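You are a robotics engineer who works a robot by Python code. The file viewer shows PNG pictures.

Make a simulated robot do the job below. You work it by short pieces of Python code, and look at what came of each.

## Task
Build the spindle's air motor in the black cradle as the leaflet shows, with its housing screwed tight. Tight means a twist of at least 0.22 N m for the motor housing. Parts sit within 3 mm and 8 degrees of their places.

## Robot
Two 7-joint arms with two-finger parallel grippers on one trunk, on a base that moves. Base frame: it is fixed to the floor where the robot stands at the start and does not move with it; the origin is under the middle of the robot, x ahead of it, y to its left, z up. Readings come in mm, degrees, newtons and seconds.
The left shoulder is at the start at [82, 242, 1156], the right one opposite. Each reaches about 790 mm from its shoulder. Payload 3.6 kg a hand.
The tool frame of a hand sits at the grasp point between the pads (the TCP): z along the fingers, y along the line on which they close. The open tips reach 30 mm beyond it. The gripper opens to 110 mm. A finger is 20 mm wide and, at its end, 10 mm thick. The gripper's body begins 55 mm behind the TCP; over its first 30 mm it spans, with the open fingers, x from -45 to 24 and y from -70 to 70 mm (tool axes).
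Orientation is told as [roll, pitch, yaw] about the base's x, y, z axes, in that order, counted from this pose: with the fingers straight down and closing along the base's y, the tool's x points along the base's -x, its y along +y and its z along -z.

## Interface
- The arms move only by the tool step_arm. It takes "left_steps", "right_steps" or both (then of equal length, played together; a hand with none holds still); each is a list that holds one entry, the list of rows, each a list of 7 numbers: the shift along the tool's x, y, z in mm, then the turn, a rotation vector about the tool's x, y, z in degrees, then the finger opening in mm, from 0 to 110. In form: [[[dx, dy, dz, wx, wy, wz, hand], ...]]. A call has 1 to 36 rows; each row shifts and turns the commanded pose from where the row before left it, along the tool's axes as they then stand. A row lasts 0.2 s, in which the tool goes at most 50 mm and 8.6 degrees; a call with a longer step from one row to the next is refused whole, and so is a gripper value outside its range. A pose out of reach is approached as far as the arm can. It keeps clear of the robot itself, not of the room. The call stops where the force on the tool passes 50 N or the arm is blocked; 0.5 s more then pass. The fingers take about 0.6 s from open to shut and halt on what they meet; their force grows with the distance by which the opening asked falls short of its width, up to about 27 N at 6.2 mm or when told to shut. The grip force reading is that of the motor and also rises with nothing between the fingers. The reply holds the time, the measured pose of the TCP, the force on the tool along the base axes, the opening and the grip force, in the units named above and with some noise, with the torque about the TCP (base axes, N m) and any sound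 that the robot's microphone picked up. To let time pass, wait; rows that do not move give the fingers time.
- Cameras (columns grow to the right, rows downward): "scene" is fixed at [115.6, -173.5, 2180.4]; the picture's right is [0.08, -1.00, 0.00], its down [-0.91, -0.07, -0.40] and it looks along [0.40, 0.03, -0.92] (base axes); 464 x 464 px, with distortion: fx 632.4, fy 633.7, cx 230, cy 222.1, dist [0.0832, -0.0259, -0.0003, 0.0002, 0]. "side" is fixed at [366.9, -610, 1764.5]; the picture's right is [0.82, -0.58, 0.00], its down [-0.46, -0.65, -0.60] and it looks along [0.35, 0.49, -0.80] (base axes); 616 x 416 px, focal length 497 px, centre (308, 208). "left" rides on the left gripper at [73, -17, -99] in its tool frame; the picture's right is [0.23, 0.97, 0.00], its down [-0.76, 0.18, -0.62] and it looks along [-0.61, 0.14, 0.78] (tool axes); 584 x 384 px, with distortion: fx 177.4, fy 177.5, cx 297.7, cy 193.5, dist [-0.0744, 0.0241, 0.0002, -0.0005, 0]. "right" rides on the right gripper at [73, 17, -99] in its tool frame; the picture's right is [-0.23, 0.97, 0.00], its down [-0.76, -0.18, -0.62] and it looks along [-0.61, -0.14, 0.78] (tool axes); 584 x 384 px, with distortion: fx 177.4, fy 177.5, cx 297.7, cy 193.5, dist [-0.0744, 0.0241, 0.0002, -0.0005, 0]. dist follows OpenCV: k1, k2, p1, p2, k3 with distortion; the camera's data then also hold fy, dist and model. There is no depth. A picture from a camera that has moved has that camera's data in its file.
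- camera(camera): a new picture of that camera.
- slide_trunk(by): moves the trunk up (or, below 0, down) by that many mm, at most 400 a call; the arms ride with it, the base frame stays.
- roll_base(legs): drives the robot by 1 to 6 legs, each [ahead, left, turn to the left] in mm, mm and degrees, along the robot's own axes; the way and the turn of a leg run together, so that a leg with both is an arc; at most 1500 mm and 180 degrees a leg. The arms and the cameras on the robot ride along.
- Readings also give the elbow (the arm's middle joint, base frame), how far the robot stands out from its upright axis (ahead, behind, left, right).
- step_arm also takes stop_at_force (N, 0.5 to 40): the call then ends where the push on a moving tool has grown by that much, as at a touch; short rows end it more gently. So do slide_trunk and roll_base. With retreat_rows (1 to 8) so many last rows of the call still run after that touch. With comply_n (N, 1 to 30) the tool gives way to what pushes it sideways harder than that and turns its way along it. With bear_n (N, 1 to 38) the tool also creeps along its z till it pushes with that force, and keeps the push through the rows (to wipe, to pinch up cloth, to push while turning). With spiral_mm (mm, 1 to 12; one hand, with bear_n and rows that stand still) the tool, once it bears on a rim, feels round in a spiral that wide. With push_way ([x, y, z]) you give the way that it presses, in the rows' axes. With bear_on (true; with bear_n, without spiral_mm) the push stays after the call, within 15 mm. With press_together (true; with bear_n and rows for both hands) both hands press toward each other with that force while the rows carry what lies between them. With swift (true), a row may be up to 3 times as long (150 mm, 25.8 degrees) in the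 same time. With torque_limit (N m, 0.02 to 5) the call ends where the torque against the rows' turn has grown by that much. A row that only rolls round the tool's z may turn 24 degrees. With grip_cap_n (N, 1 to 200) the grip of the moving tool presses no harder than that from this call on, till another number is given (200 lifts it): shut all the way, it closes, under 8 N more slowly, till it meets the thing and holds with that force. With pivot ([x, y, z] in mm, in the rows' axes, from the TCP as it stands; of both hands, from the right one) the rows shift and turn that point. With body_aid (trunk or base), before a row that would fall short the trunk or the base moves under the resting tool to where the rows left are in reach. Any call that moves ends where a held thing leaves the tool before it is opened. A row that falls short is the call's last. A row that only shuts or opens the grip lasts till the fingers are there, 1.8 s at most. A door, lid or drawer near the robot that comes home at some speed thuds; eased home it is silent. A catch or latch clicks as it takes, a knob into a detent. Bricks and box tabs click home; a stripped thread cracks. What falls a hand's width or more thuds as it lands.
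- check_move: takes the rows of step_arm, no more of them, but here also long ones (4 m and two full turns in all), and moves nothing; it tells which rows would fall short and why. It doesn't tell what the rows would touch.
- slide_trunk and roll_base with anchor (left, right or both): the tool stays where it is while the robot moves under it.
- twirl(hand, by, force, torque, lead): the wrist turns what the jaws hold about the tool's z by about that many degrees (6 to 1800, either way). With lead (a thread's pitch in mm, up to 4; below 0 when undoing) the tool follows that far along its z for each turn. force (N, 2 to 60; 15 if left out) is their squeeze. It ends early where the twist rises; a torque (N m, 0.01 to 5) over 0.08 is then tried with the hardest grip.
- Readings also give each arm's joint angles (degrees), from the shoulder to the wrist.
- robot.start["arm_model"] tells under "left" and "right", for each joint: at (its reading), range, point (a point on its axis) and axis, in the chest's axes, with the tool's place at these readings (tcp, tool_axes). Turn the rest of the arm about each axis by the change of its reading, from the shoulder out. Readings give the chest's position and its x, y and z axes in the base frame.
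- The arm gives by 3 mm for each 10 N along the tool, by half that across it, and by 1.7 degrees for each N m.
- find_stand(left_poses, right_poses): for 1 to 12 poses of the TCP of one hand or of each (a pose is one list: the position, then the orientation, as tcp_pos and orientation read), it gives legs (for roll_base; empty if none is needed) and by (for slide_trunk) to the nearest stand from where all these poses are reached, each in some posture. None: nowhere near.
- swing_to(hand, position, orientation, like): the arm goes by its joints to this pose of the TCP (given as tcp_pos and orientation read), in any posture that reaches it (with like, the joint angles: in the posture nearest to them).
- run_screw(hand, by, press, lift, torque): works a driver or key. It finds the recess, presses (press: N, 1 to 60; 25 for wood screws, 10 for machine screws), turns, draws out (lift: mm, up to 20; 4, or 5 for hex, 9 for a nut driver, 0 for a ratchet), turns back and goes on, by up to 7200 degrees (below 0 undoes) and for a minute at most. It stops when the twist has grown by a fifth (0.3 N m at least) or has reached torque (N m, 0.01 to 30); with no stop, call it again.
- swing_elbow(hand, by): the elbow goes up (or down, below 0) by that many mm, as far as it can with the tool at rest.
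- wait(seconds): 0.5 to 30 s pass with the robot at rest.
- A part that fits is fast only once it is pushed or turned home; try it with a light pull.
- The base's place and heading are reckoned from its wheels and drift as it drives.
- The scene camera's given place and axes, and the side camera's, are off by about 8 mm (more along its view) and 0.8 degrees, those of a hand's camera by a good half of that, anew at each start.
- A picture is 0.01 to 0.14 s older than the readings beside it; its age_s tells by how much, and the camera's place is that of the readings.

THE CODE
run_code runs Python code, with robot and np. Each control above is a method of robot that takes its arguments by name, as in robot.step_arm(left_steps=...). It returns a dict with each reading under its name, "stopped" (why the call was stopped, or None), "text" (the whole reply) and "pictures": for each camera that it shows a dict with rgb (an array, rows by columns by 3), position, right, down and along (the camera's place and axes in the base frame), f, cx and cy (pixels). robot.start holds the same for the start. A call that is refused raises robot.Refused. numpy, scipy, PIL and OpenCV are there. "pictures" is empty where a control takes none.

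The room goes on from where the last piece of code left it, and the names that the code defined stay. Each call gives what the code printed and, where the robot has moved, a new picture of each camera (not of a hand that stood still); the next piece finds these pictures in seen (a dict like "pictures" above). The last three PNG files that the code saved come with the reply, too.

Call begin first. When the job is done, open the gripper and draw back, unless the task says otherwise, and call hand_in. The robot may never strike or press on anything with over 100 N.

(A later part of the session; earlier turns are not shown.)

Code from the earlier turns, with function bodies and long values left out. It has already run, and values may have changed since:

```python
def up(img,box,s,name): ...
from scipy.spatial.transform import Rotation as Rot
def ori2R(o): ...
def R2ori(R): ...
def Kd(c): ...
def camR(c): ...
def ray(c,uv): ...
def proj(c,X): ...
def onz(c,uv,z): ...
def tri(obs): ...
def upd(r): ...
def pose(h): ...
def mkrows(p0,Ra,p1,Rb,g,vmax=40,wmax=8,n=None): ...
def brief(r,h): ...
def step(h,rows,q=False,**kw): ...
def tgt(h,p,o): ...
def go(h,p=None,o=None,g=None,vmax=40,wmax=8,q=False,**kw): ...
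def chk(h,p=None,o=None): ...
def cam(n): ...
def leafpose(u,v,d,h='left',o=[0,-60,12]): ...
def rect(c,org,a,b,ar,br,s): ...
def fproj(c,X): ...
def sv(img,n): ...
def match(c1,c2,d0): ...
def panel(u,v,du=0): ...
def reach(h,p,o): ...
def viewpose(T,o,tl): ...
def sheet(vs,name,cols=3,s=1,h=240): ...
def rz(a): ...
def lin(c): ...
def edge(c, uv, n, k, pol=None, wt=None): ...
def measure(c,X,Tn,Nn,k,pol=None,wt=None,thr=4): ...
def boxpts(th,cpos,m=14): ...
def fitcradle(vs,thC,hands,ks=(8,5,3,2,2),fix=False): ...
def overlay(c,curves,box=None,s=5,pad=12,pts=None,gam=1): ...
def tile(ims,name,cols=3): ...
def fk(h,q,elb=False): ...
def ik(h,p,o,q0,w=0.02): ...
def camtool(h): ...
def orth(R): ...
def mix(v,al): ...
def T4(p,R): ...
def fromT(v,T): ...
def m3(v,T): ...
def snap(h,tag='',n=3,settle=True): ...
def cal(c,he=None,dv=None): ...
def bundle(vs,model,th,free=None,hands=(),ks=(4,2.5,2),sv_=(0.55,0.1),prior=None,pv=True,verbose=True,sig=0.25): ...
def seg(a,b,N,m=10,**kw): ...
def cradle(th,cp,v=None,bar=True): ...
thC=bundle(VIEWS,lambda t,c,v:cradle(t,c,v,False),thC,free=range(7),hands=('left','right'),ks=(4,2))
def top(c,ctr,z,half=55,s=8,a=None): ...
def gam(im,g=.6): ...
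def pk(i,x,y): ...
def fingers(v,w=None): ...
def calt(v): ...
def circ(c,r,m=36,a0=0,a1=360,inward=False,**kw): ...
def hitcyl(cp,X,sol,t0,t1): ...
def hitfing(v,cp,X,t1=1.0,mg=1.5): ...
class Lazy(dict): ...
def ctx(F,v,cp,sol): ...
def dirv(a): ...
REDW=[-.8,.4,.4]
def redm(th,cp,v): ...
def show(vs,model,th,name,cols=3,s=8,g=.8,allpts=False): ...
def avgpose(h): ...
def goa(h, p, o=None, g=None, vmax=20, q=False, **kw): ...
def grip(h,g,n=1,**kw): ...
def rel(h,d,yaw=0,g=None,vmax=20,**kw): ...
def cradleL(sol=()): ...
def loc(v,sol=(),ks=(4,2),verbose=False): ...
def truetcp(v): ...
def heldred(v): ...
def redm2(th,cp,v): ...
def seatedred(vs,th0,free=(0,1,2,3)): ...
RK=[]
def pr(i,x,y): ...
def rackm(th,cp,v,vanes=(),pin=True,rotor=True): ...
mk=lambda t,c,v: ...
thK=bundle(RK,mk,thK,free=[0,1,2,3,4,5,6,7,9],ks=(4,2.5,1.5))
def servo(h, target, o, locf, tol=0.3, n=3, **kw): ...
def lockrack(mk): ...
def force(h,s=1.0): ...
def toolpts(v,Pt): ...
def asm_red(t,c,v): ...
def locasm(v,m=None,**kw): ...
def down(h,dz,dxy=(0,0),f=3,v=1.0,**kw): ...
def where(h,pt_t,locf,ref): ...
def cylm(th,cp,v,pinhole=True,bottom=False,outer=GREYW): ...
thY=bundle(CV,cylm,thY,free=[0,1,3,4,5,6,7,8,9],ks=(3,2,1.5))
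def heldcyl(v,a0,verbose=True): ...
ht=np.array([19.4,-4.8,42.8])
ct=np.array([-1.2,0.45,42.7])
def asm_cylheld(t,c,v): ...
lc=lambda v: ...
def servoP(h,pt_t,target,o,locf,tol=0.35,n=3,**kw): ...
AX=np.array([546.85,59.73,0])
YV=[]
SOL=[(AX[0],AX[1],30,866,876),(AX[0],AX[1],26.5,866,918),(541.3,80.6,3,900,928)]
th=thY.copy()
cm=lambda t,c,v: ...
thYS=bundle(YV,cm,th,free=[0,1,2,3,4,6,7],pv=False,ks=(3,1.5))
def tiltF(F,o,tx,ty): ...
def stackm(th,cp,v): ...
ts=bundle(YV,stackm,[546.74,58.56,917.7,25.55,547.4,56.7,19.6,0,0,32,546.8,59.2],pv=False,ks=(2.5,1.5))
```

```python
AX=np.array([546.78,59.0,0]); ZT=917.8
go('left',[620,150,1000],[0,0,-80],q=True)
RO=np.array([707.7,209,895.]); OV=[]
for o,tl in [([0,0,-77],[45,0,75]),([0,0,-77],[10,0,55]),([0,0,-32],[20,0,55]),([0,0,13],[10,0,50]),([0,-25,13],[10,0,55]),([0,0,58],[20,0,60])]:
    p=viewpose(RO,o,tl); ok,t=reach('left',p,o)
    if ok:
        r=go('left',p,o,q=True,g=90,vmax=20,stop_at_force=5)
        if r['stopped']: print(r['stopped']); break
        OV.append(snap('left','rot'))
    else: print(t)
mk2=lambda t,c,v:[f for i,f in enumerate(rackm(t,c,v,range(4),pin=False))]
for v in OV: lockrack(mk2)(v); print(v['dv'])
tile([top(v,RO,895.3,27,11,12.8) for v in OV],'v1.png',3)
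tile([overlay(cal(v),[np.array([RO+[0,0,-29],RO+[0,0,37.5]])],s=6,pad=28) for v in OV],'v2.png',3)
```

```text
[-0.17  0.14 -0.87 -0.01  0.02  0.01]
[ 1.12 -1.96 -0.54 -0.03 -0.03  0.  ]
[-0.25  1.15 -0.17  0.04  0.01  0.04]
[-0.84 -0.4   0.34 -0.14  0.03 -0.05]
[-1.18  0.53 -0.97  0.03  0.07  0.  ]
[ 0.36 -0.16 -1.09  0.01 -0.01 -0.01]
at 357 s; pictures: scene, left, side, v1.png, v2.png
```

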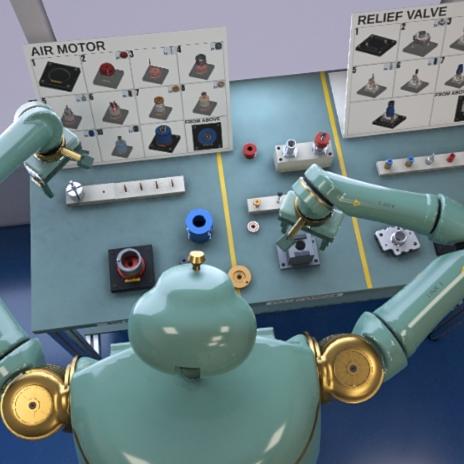

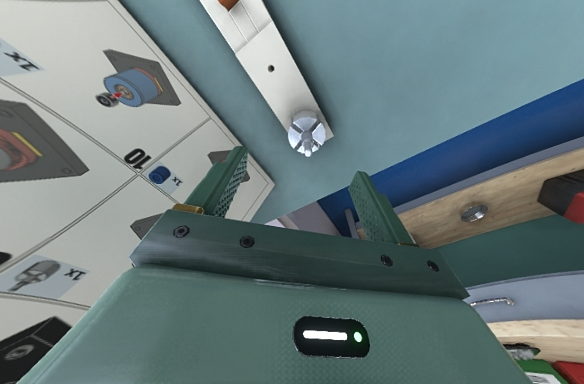

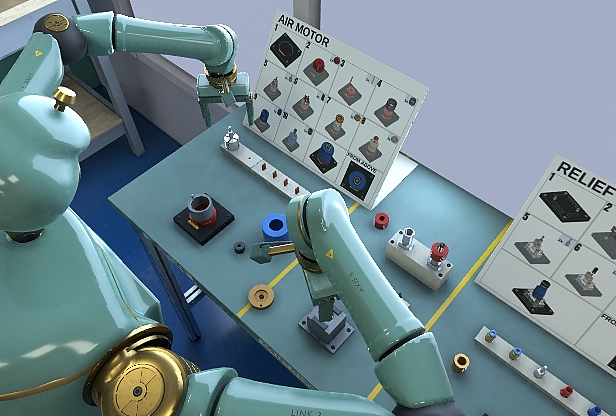

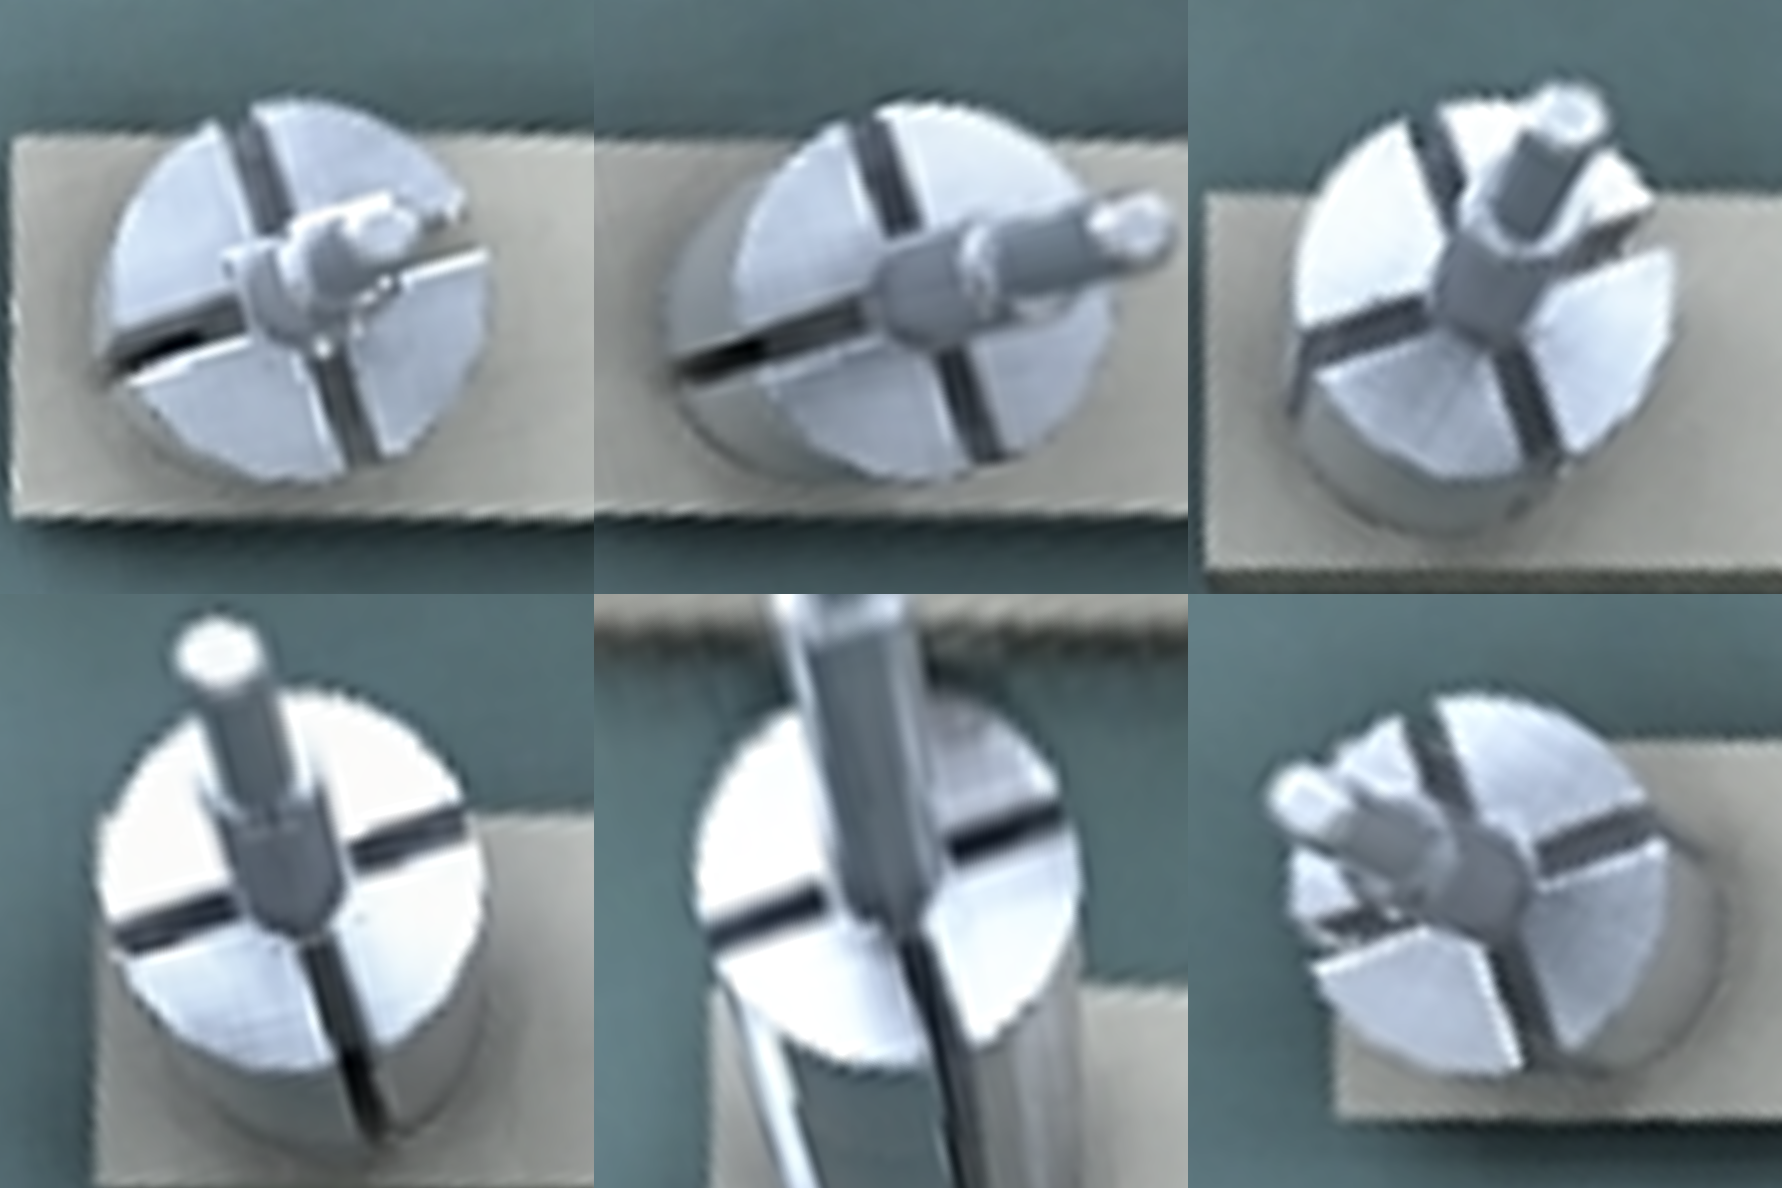

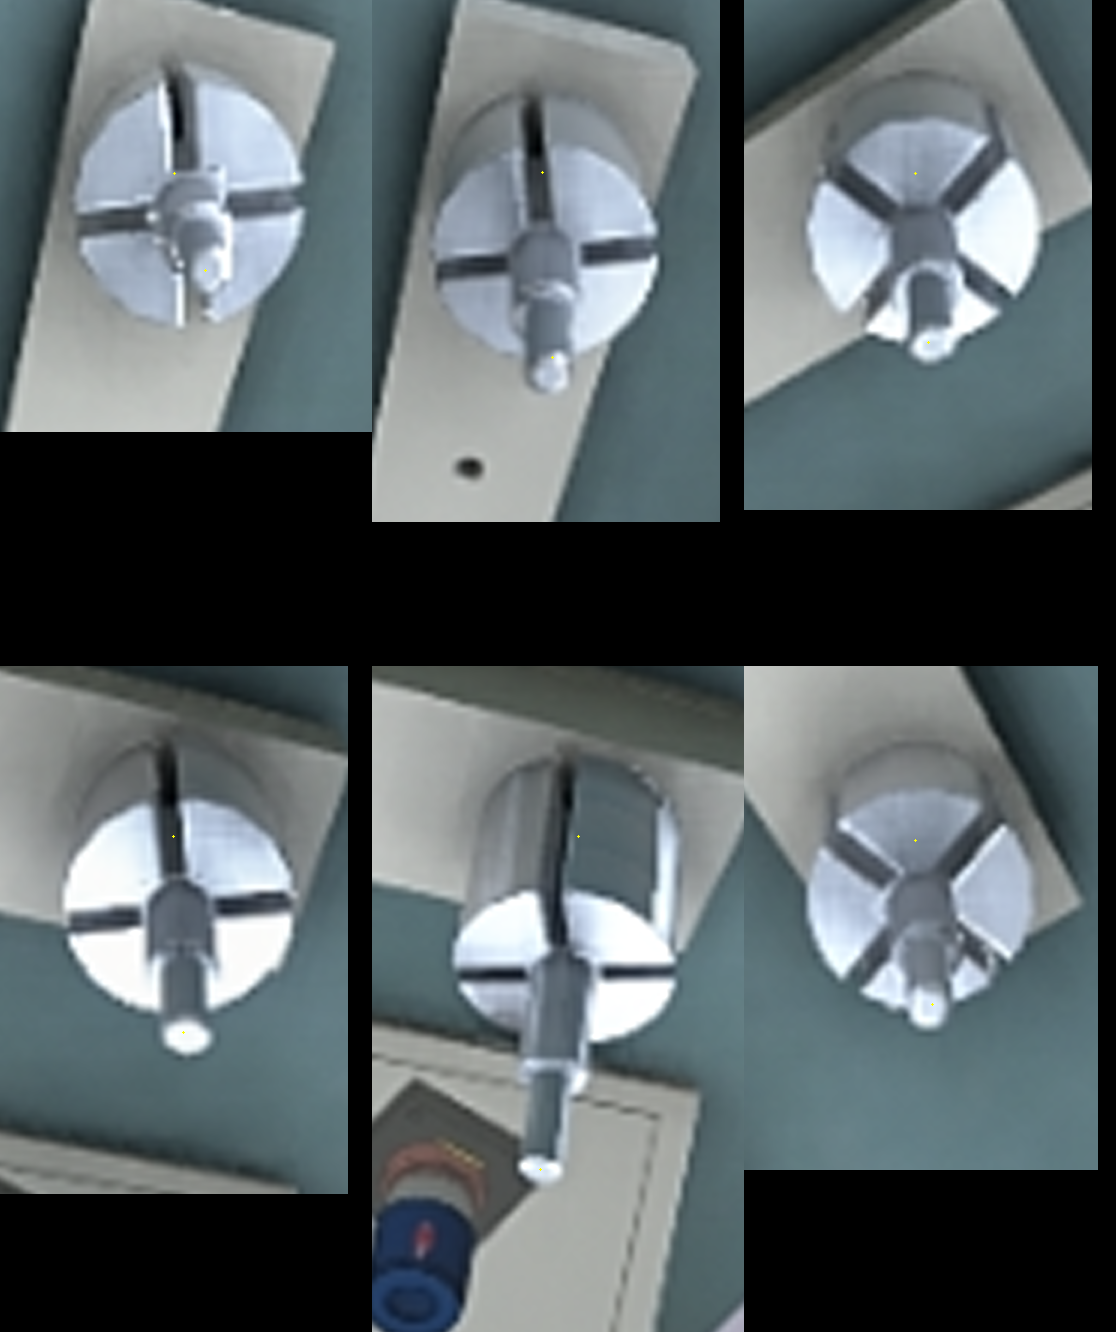

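```python
def rotm(th,cp,v,rim=True,skip=(),extra=()):
    x,y,z,a,rb,sw,hs,ht=th[:8]; o=np.array([x,y,z]); sol=[(x,y,5.8,z,z+hs),(x,y,4,z,z+ht)]+list(extra); F=[]
    for k in range(4):
        u=dirv(a+90*k); n=dirv(a+90*k+90)
        if k not in skip:
            for sg in (1,-1): F.append(seg(o+u*7.5+n*sg*sw,o+u*15+n*sg*sw,n*sg,7,pol=1,thr=10,k=2))
        if rim: F.append(circ(o,rb,10,a+90*k+12,a+90*k+78,pol=-1,thr=10))
    return ctx(F,v,cp,sol)
OV2=[OV[i] for i in (0,2,3,4,5)]+[RK[i] for i in (0,1,2,4,5)]
thO=bundle(OV2,rotm,[707.7,209,895.5,31.3,17,1.7,20,37.3],free=[0,1,2,3,4,5],pv=False,ks=(2.5,1.5))
def ovp(i,x,y):
    v=OV[i]; A=fproj(cal(v),np.array([RO+[0,0,-29],RO+[0,0,37.5]])); x0=int(A[:,0].min()-28);y0=int(A[:,1].min()-28)
    return (cal(v),(x0+(x-372*(i%3))/6,y0+(y-666*(i//3))/6))
print('tip',tri([ovp(0,207,270),ovp(2,931,344),ovp(3,186,1036),ovp(4,540,1169),ovp(5,928,1008)]))
print('step',tri([ovp(2,928,281),ovp(3,183,962),ovp(4,551,1077),ovp(5,924,940)]))
show(OV2[:6],rotm,thO,'v1.png',3,s=10)
```

```text
th [708.21 209.2  896.35  32.71  17.08   1.84  20.    37.3 ] 
 +- [0.02 0.02 0.04 0.07 0.02 0.01]
med|res| px [(0.2, 84), (0.11, 84), (0.13, 81), (0.11, 78), (0.17, 83), (0.1, 79), (0.1, 80), (0.11, 83), (0.24, 73), (0.97, 78)]
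tip (array([708.07, 209.27, 932.43]), [0.26715687119308335, 0.014659953899950708, 0.29758710406297173, 0.19786954422349756, 0.21061208073229662])
step (array([707.36, 208.89, 915.6 ]), [0.9300055241663877, 0.5851746934509662, 1.0821576964299666, 1.385487798266362])
at 357 s; pictures: v1.png
```

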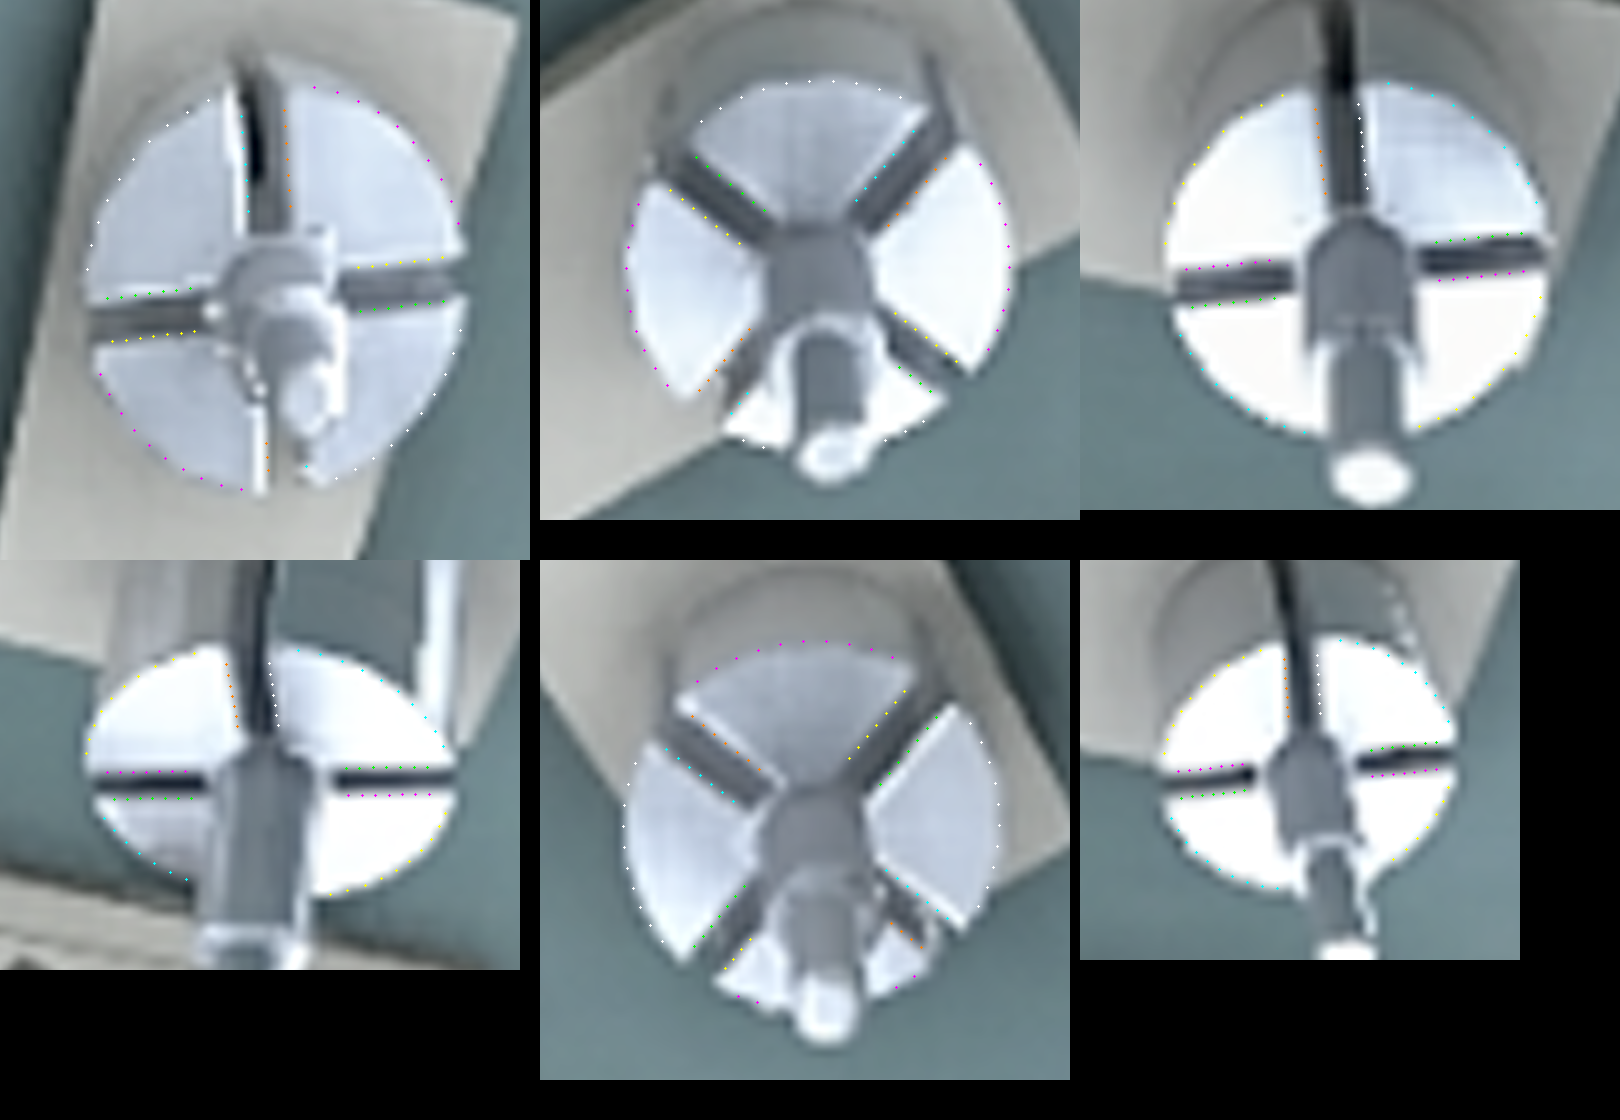

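```python
thO[6:8]=[18.5,36.1]
mrot=lambda t,c,v:rotm(thO,c,v)+[f for i,f in enumerate(mk2(thK,c,v)) if i not in (4,5)]
lr=lambda v:bundle([v],mrot,[0.],free=[],ks=(3,1.5),verbose=False)
go('left',[705,209,975],[0,0,0],q=True); goa('left',[thO[0],thO[1],972],[0,0,-57.3],g=32,q=True)
gp=np.array([0,0.4,34.])
v,e=servoP('left',gp,thO[:3]+[0,0,36],[0,0,-57.3],lr,n=2,stop_at_force=3)
rel('left',[e[0]*.5,e[1]*.5,-36+e[2]*.5],stop_at_force=3)
v,e=servoP('left',gp,thO[:3],[0,0,-57.3],lr,n=3,stop_at_force=3)
show([v],mrot,[0],'v1.png',1,s=5)
```

```text
err [-0.14 -1.06 -4.08] [-0.2  -0.26  0.07]
  err [ 0.29 -0.29  0.85] [-0.23 -0.06  0.08]
left t 366.2 pos [707.8, 208.6, 931.9] ori [0.1, 0.2, -57.4] F [0.9, -0.8, -0.3] M [-0.01, 0.01, -0.01] w 32.3 gf 0.1  
  err [-0.29 -0.44 -1.15] [-0.24 -0.06  0.11]
  err [ 0.11 -0.22 -0.16] [-0.23 -0.11  0.09]
at 368 s; pictures: scene, left, side, v1.png
```

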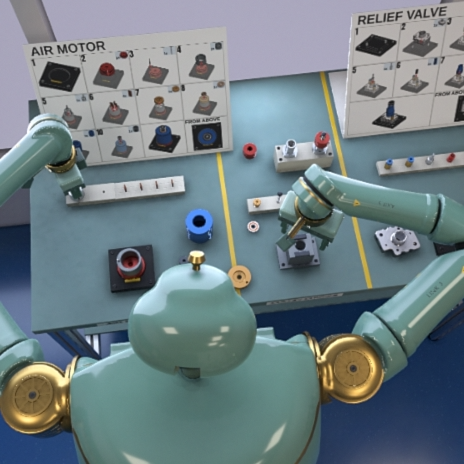

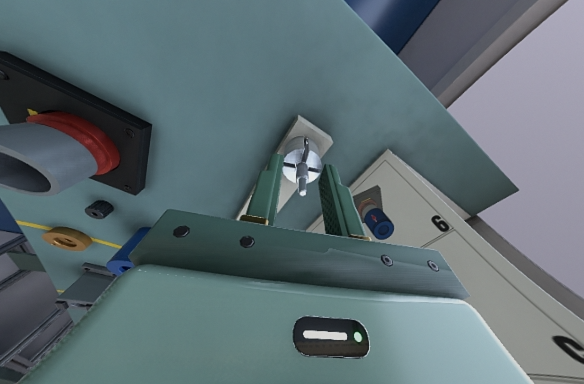

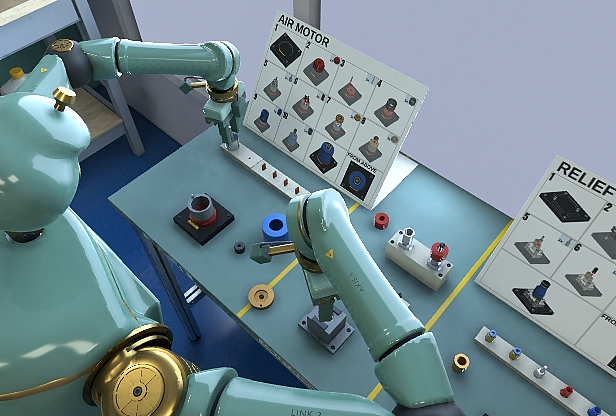

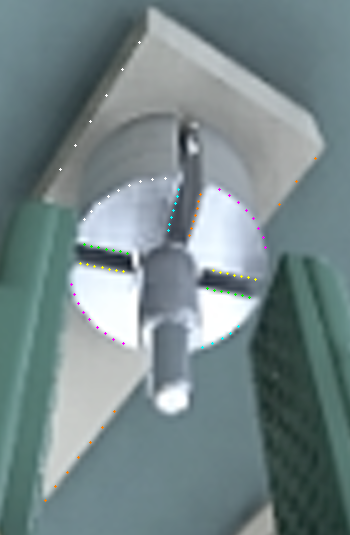

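```python
p,R=truetcp(v); rot_t=R.T@(thO[:3]-p); rot_up=R.T@np.array([0,0,1.]); print(rot_t,rot_up)
grip('left',15,q=True); grip('left',0,2,grip_cap_n=30)
F=force('left'); print(F)
vg=snap('left','rotg')
r=rel('left',[0,0,18],vmax=2,stop_at_force=6)
if not r['stopped']:
    rel('left',[0,0,45],vmax=10); print(force('left'))
    go('left',[620,130,1020],[0,0,-70],vmax=25,q=True)
    go('left',[AX[0],AX[1],1020],[0,0,-77],vmax=25)
    v=snap('left','roth')
    tile([overlay(calt(x),[circ(x['tp']+x['tR']@rot_t,17,40)['X'],circ(x['tp']+x['tR']@(rot_t+[0,0,29.8]),17,40)['X']],box=(265,105,345,215),s=9) for x in (vg,v)],'v1.png',2)
    c=cam('side'); up(c['rgb'],(165,130,245,250),8,'v2.png')
```

```text
[-0.24  0.37 34.16] [ 0.  0. -1.]
left t 369.4 pos [708.0, 207.5, 929.4] ori [-0.2, -0.1, -57.4] F [-0.6, 0.9, 0.1] M [0.0, 0.01, -0.02] w 9.0 gf 27.1   left_mean force=[-0.12, 0.3, -0.11] right_mean force=[-0.06, -0.24, -0.14]
[-0.46  0.27 -0.06]
left t 373.1 pos [708.8, 209.3, 948.7] ori [-0.2, -0.1, -57.4] F [-0.4, 0.3, -1.5] M [0.02, 0.01, 0.0] w 9.0 gf 27.0  
left t 374.4 pos [707.2, 208.2, 993.3] ori [-0.2, -0.1, -57.4] F [0.3, 0.6, -1.8] M [0.0, 0.01, -0.05] w 9.0 gf 26.9  
[-0.27 -0.04 -2.51]
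left t 378.4 pos [546.8, 58.8, 1022.1] ori [0.0, -0.3, -77.4] F [0.8, -0.5, -2.2] M [0.02, -0.02, 0.01] w 9.0 gf 26.9
at 379 s; pictures: scene, left, side, v1.png, v2.png
```

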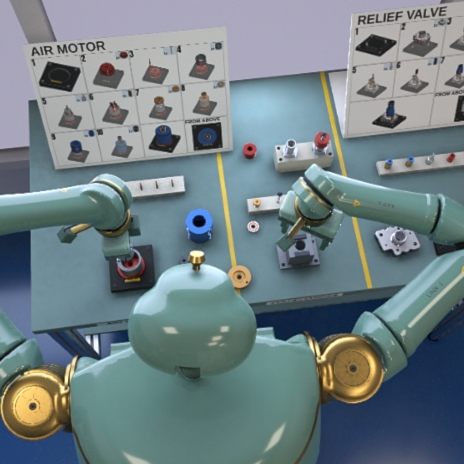

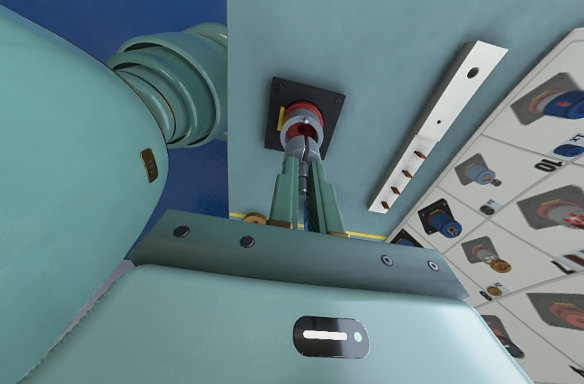

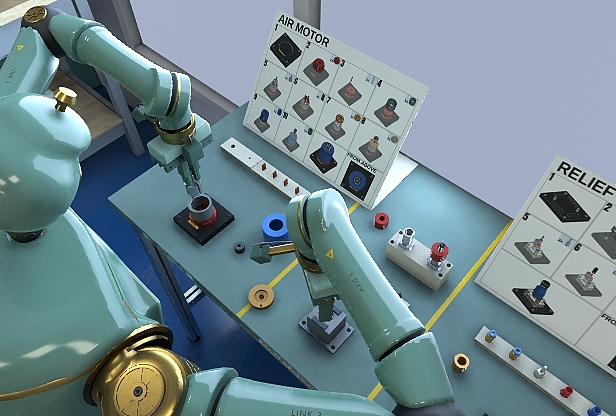

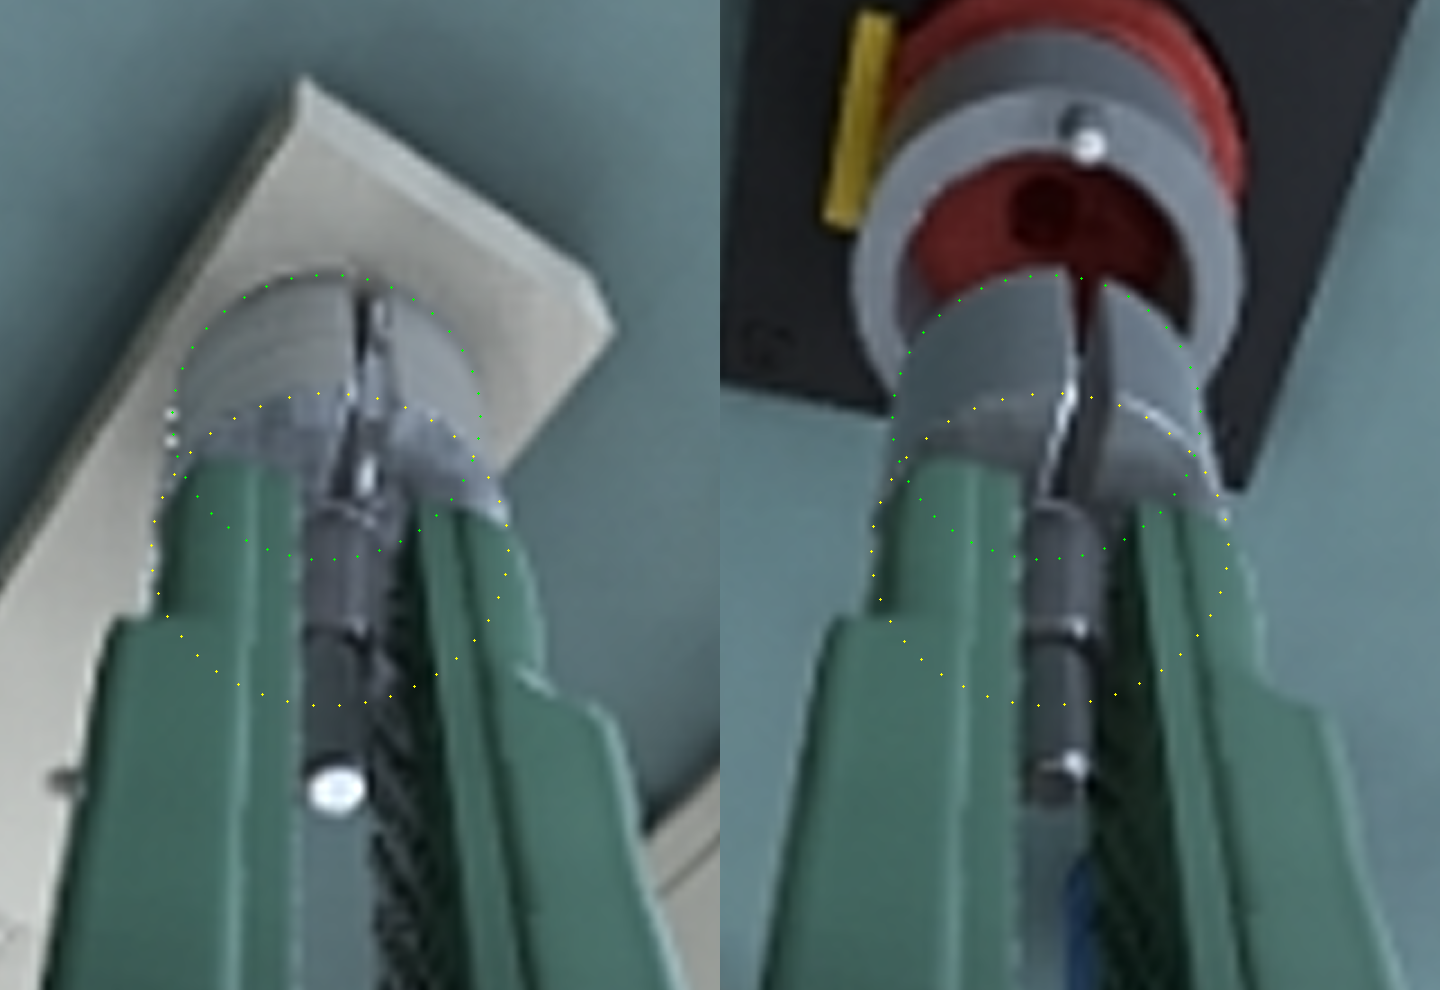

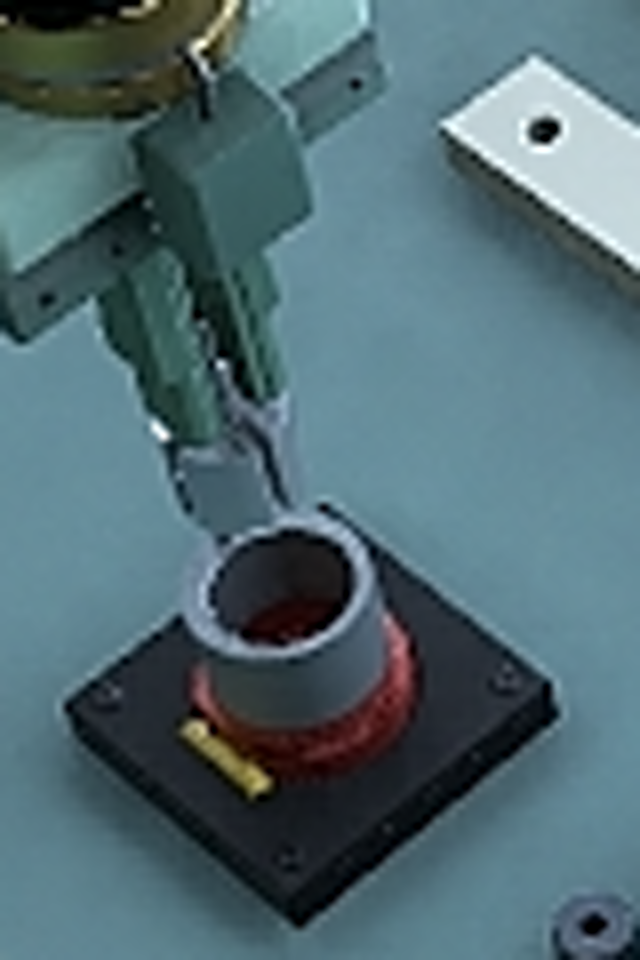

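```python
def asm_cyl(held=None,extra=()):
    def m(t,c,v):
        ex=list(extra)+(held(v) if held else [])
        F=stackm(ts,c,v)[:5]
        for f in F: f['ctx']=(v,c,f['ctx'][2]+ex)
        return F+cradleL([(ts[10],ts[11],30,866,876),(ts[0],ts[1],26.5,866,ZT),(541.3,80,3,900,928)]+ex)(thC,c,v)
    return m
hr=lambda v:[(v['tp'][0],v['tp'][1],18.5,v['tp'][2]-65,v['tp'][2]-33)]
lcr=lambda v:locasm(v,asm_cyl(hr))
rb_t=np.array([0.1,0.37,63.96]); BC=np.array([547.44,56.72,0]); EN=AX+0.6*(BC-AX)
v,e=servoP('left',rb_t,EN+[0,0,ZT+18],[0,0,-77],lcr,n=3,stop_at_force=3)
down('left',14,e[:2]*.5,f=2.5,v=2)
v,e=servoP('left',rb_t,EN+[0,0,ZT+3],[0,0,-77],lcr,n=2,stop_at_force=3)
show([v],asm_cyl(hr),[0],'v1.png',1,s=8)
```

```text
err [  0.84  -1.17 -23.16] [ 0.3  -0.02  0.41]
  err [-0.86  0.69 -0.32] [ 0.24 -0.05  0.41]
  err [-0.31  0.26  0.53] [-0.2  -0.1  -0.07]
left t 384.1 pos [547.0, 55.9, 984.7] ori [0.0, 0.2, -76.9] F [0.1, 0.4, -1.6] M [-0.03, 0.0, 0.02] w 9.0 gf 26.7  
  err [-1.03  1.57 -0.81] [-0.24 -0.19 -0.13]
  err [0.22 0.01 0.23] [ 0.08  0.18 -0.15]
at 386 s; pictures: scene, left, side, v1.png
```

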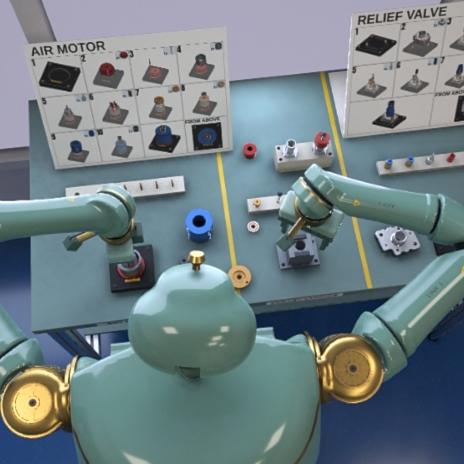

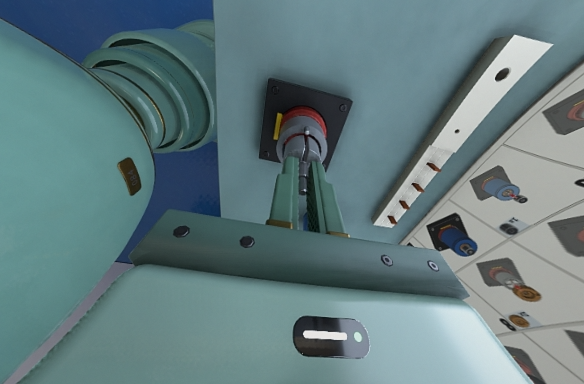

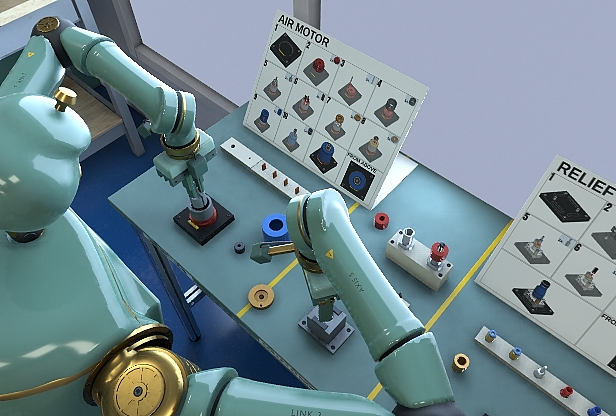

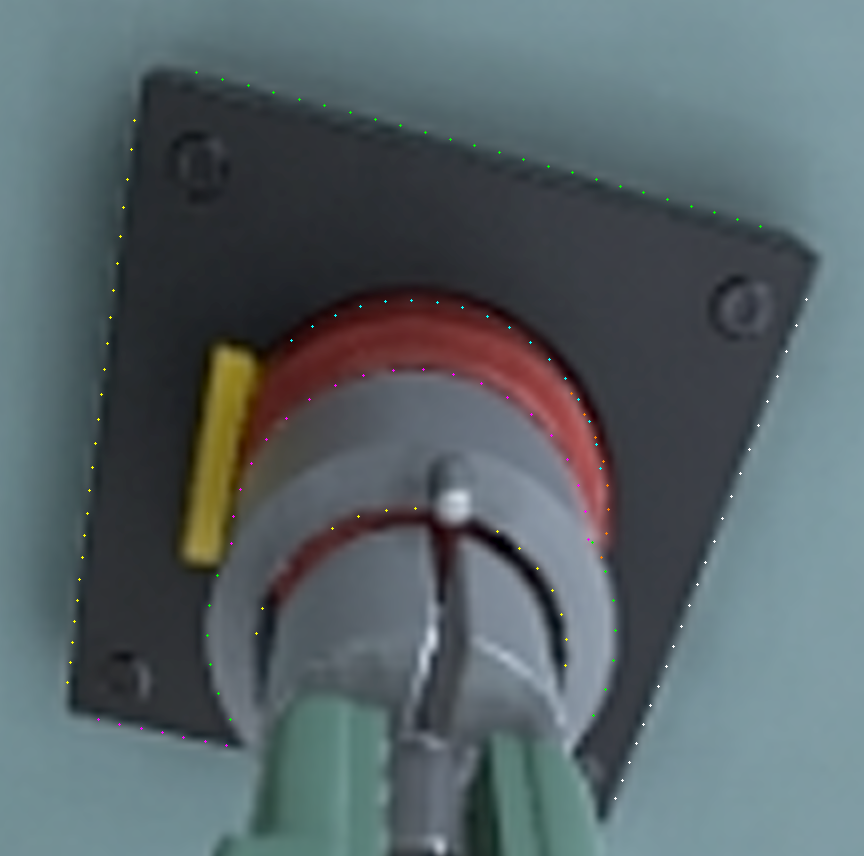

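```python
r=down('left',13,e[:2]*.5,f=2.5,v=1.5)
if not r['stopped']:
    v,e=servoP('left',rb_t,AX+[0,-0.2,ZT-12],[0,0,-77],lcr,n=3,stop_at_force=3)
    r=down('left',21,e[:2]*.5,f=3.5,v=1)
v=where('left',rb_t,lcr,AX+[0,0,887.7])
show([v],asm_cyl(hr),[0],'v1.png',1,s=7)
```

```text
left t 388.1 pos [547.8, 58.7, 972.1] ori [0.2, -0.2, -76.9] F [-0.8, 0.5, -2.2] M [-0.01, 0.01, 0.0] w 9.0 gf 26.6  
  err [-1.17  1.02 -1.77] [ 0.07  0.1  -0.09]
  err [0.25 0.33 0.31] [ 0.09  0.09 -0.07]
left t 392.7 pos [545.0, 58.5, 959.4] ori [0.3, -0.3, -76.9] F [1.2, -0.2, -0.8] M [-0.06, -0.05, 0.01] w 9.0 gf 26.7 STOP stopped in row 12 (left hand): the force on the tool changed by as much as was asked; the commanded pose now lies on the row's line, as far along as the tool got
  point-ref [-0.48 -0.29  7.98] ori [  0.19  -0.03 -76.92] F [0.44, -0.65, -1.29] M [-0.03, -0.04, -0.01]
at 393 s; pictures: scene, left, side, v1.png
```

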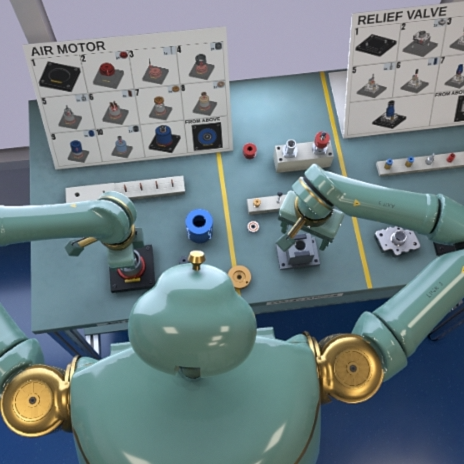

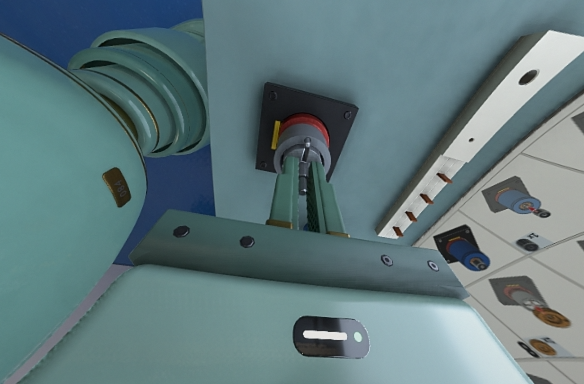

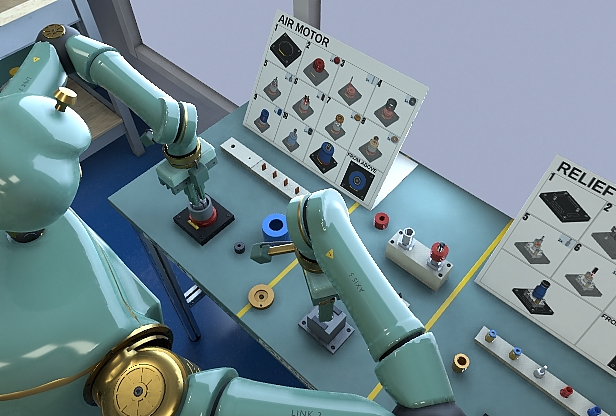

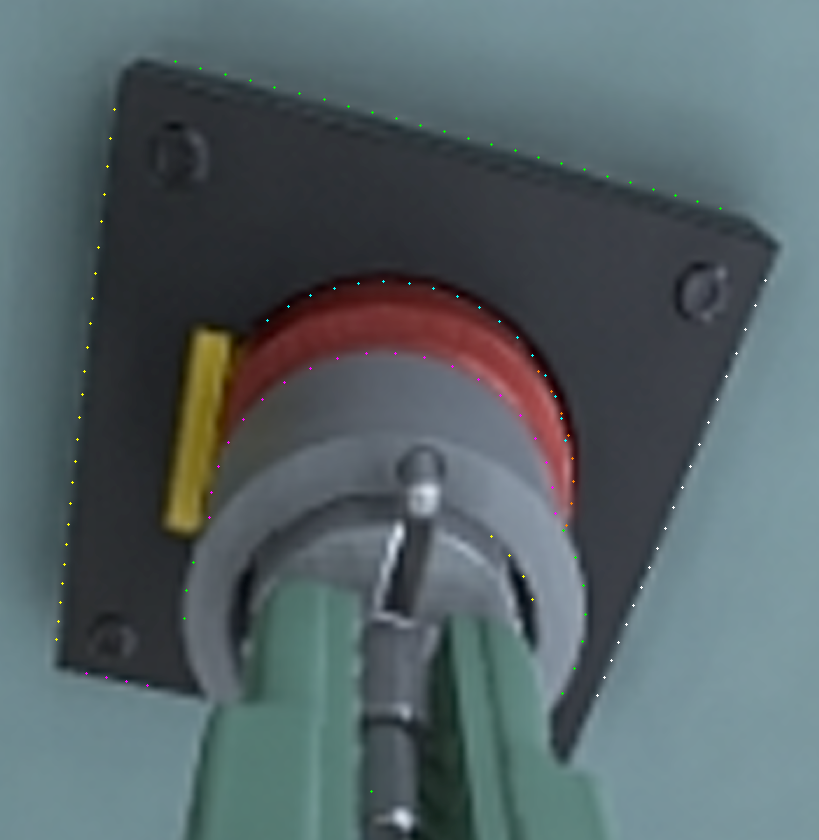

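```python
r=down('left',11,(0.55,0.0),f=4,v=0.7)
v=where('left',rb_t,lcr,AX+[0,0,887.7])
```

```text
left t 396.9 pos [545.5, 59.8, 950.7] ori [0.3, -0.2, -76.9] F [1.7, -0.2, -1.8] M [-0.02, -0.09, 0.0] w 9.0 gf 26.6 STOP stopped in row 16 (left hand): the force on the tool changed by as much as was asked; the commanded pose now lies on the row's line, as far along as the tool got
  point-ref [ 0.03 -0.7  -0.78] ori [  0.18   0.11 -76.95] F [1.38, 0.08, -1.51] M [-0.02, -0.08, -0.02]
at 397 s; pictures: scene, left, side
```

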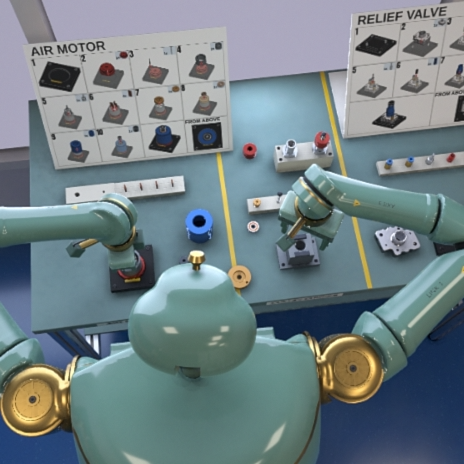

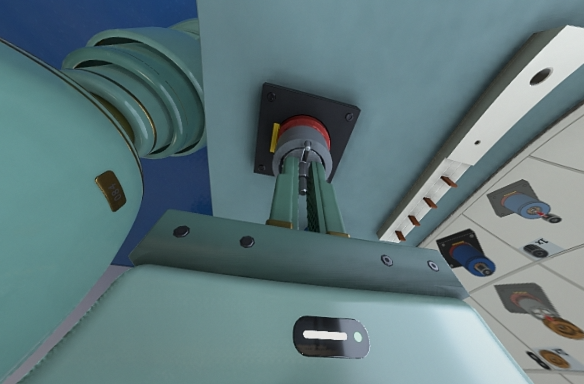

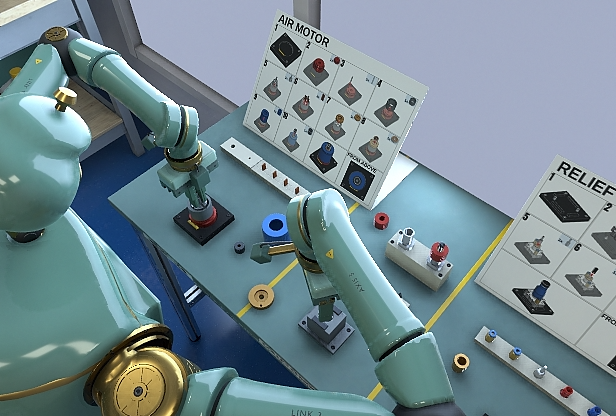

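```python
rel('left',[0.2,0,0],q=True)
step('left',[[0,0,0,0,0,0,0]]*5,bear_n=6)
v=where('left',rb_t,lcr,AX+[0,0,887.7])
rel('left',[0,0,1],q=True)
grip('left',15,q=True); grip('left',24,q=True)
rel('left',[0,0,45],q=True); grip('left',100,q=True)
TV=[]
for o,tl in [([0,0,-77],[45,0,72]),([0,0,-130],[20,0,70]),([0,-25,-100],[20,0,70]),([0,0,-32],[20,0,70]),([0,0,13],[45,0,72]),([0,0,50],[20,0,70])]:
    p=viewpose([AX[0],AX[1],ZT],o,tl); ok,t=reach('left',p,o)
    if ok: go('left',p,o,q=True); TV.append(snap('left','rotin'))
    else: print(t)
SH=[(AX[0],AX[1],6,ZT,ZT+19),(AX[0],AX[1],4,ZT,ZT+37)]
for v in TV: loc(v,SOL+SH)
th=thO.copy(); th[:4]=[AX[0],AX[1],917.3,13]
rm=lambda t,c,v:rotm(t,c,v,rim=False,extra=[(541.3,80,3,ZT,928)])
thOS=bundle(TV,rm,th,free=[0,1,2,3,5],pv=False,ks=(2,1.5))
tile([top(v,AX,ZT,28,11,12.8) for v in TV],'v1.png',3)
```

```text
left t 399.1 pos [545.7, 60.0, 950.4] ori [0.2, -0.4, -76.9] F [1.5, -2.2, 3.1] M [-0.06, 0.03, 0.0] w 9.0 gf 27.6   left_mean force=[0.66, -0.7, 3.48] right_mean force=[-0.16, 0.35, -0.24]
  point-ref [ 0.4  -0.46 -0.85] ori [  0.13  -0.06 -76.95] F [0.87, -2.14, 3.69] M [-0.05, 0.04, -0.03]
th [547.1   60.17 917.43  13.23  17.08   1.72  18.5   36.1 ] 
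 +- [0.02 0.02 0.06 0.08 0.02]
med|res| px [(0.19, 51), (0.11, 48), (0.15, 38), (0.06, 45), (0.08, 51), (0.13, 48)]
at 416 s; pictures: scene, left, side, v1.png
```

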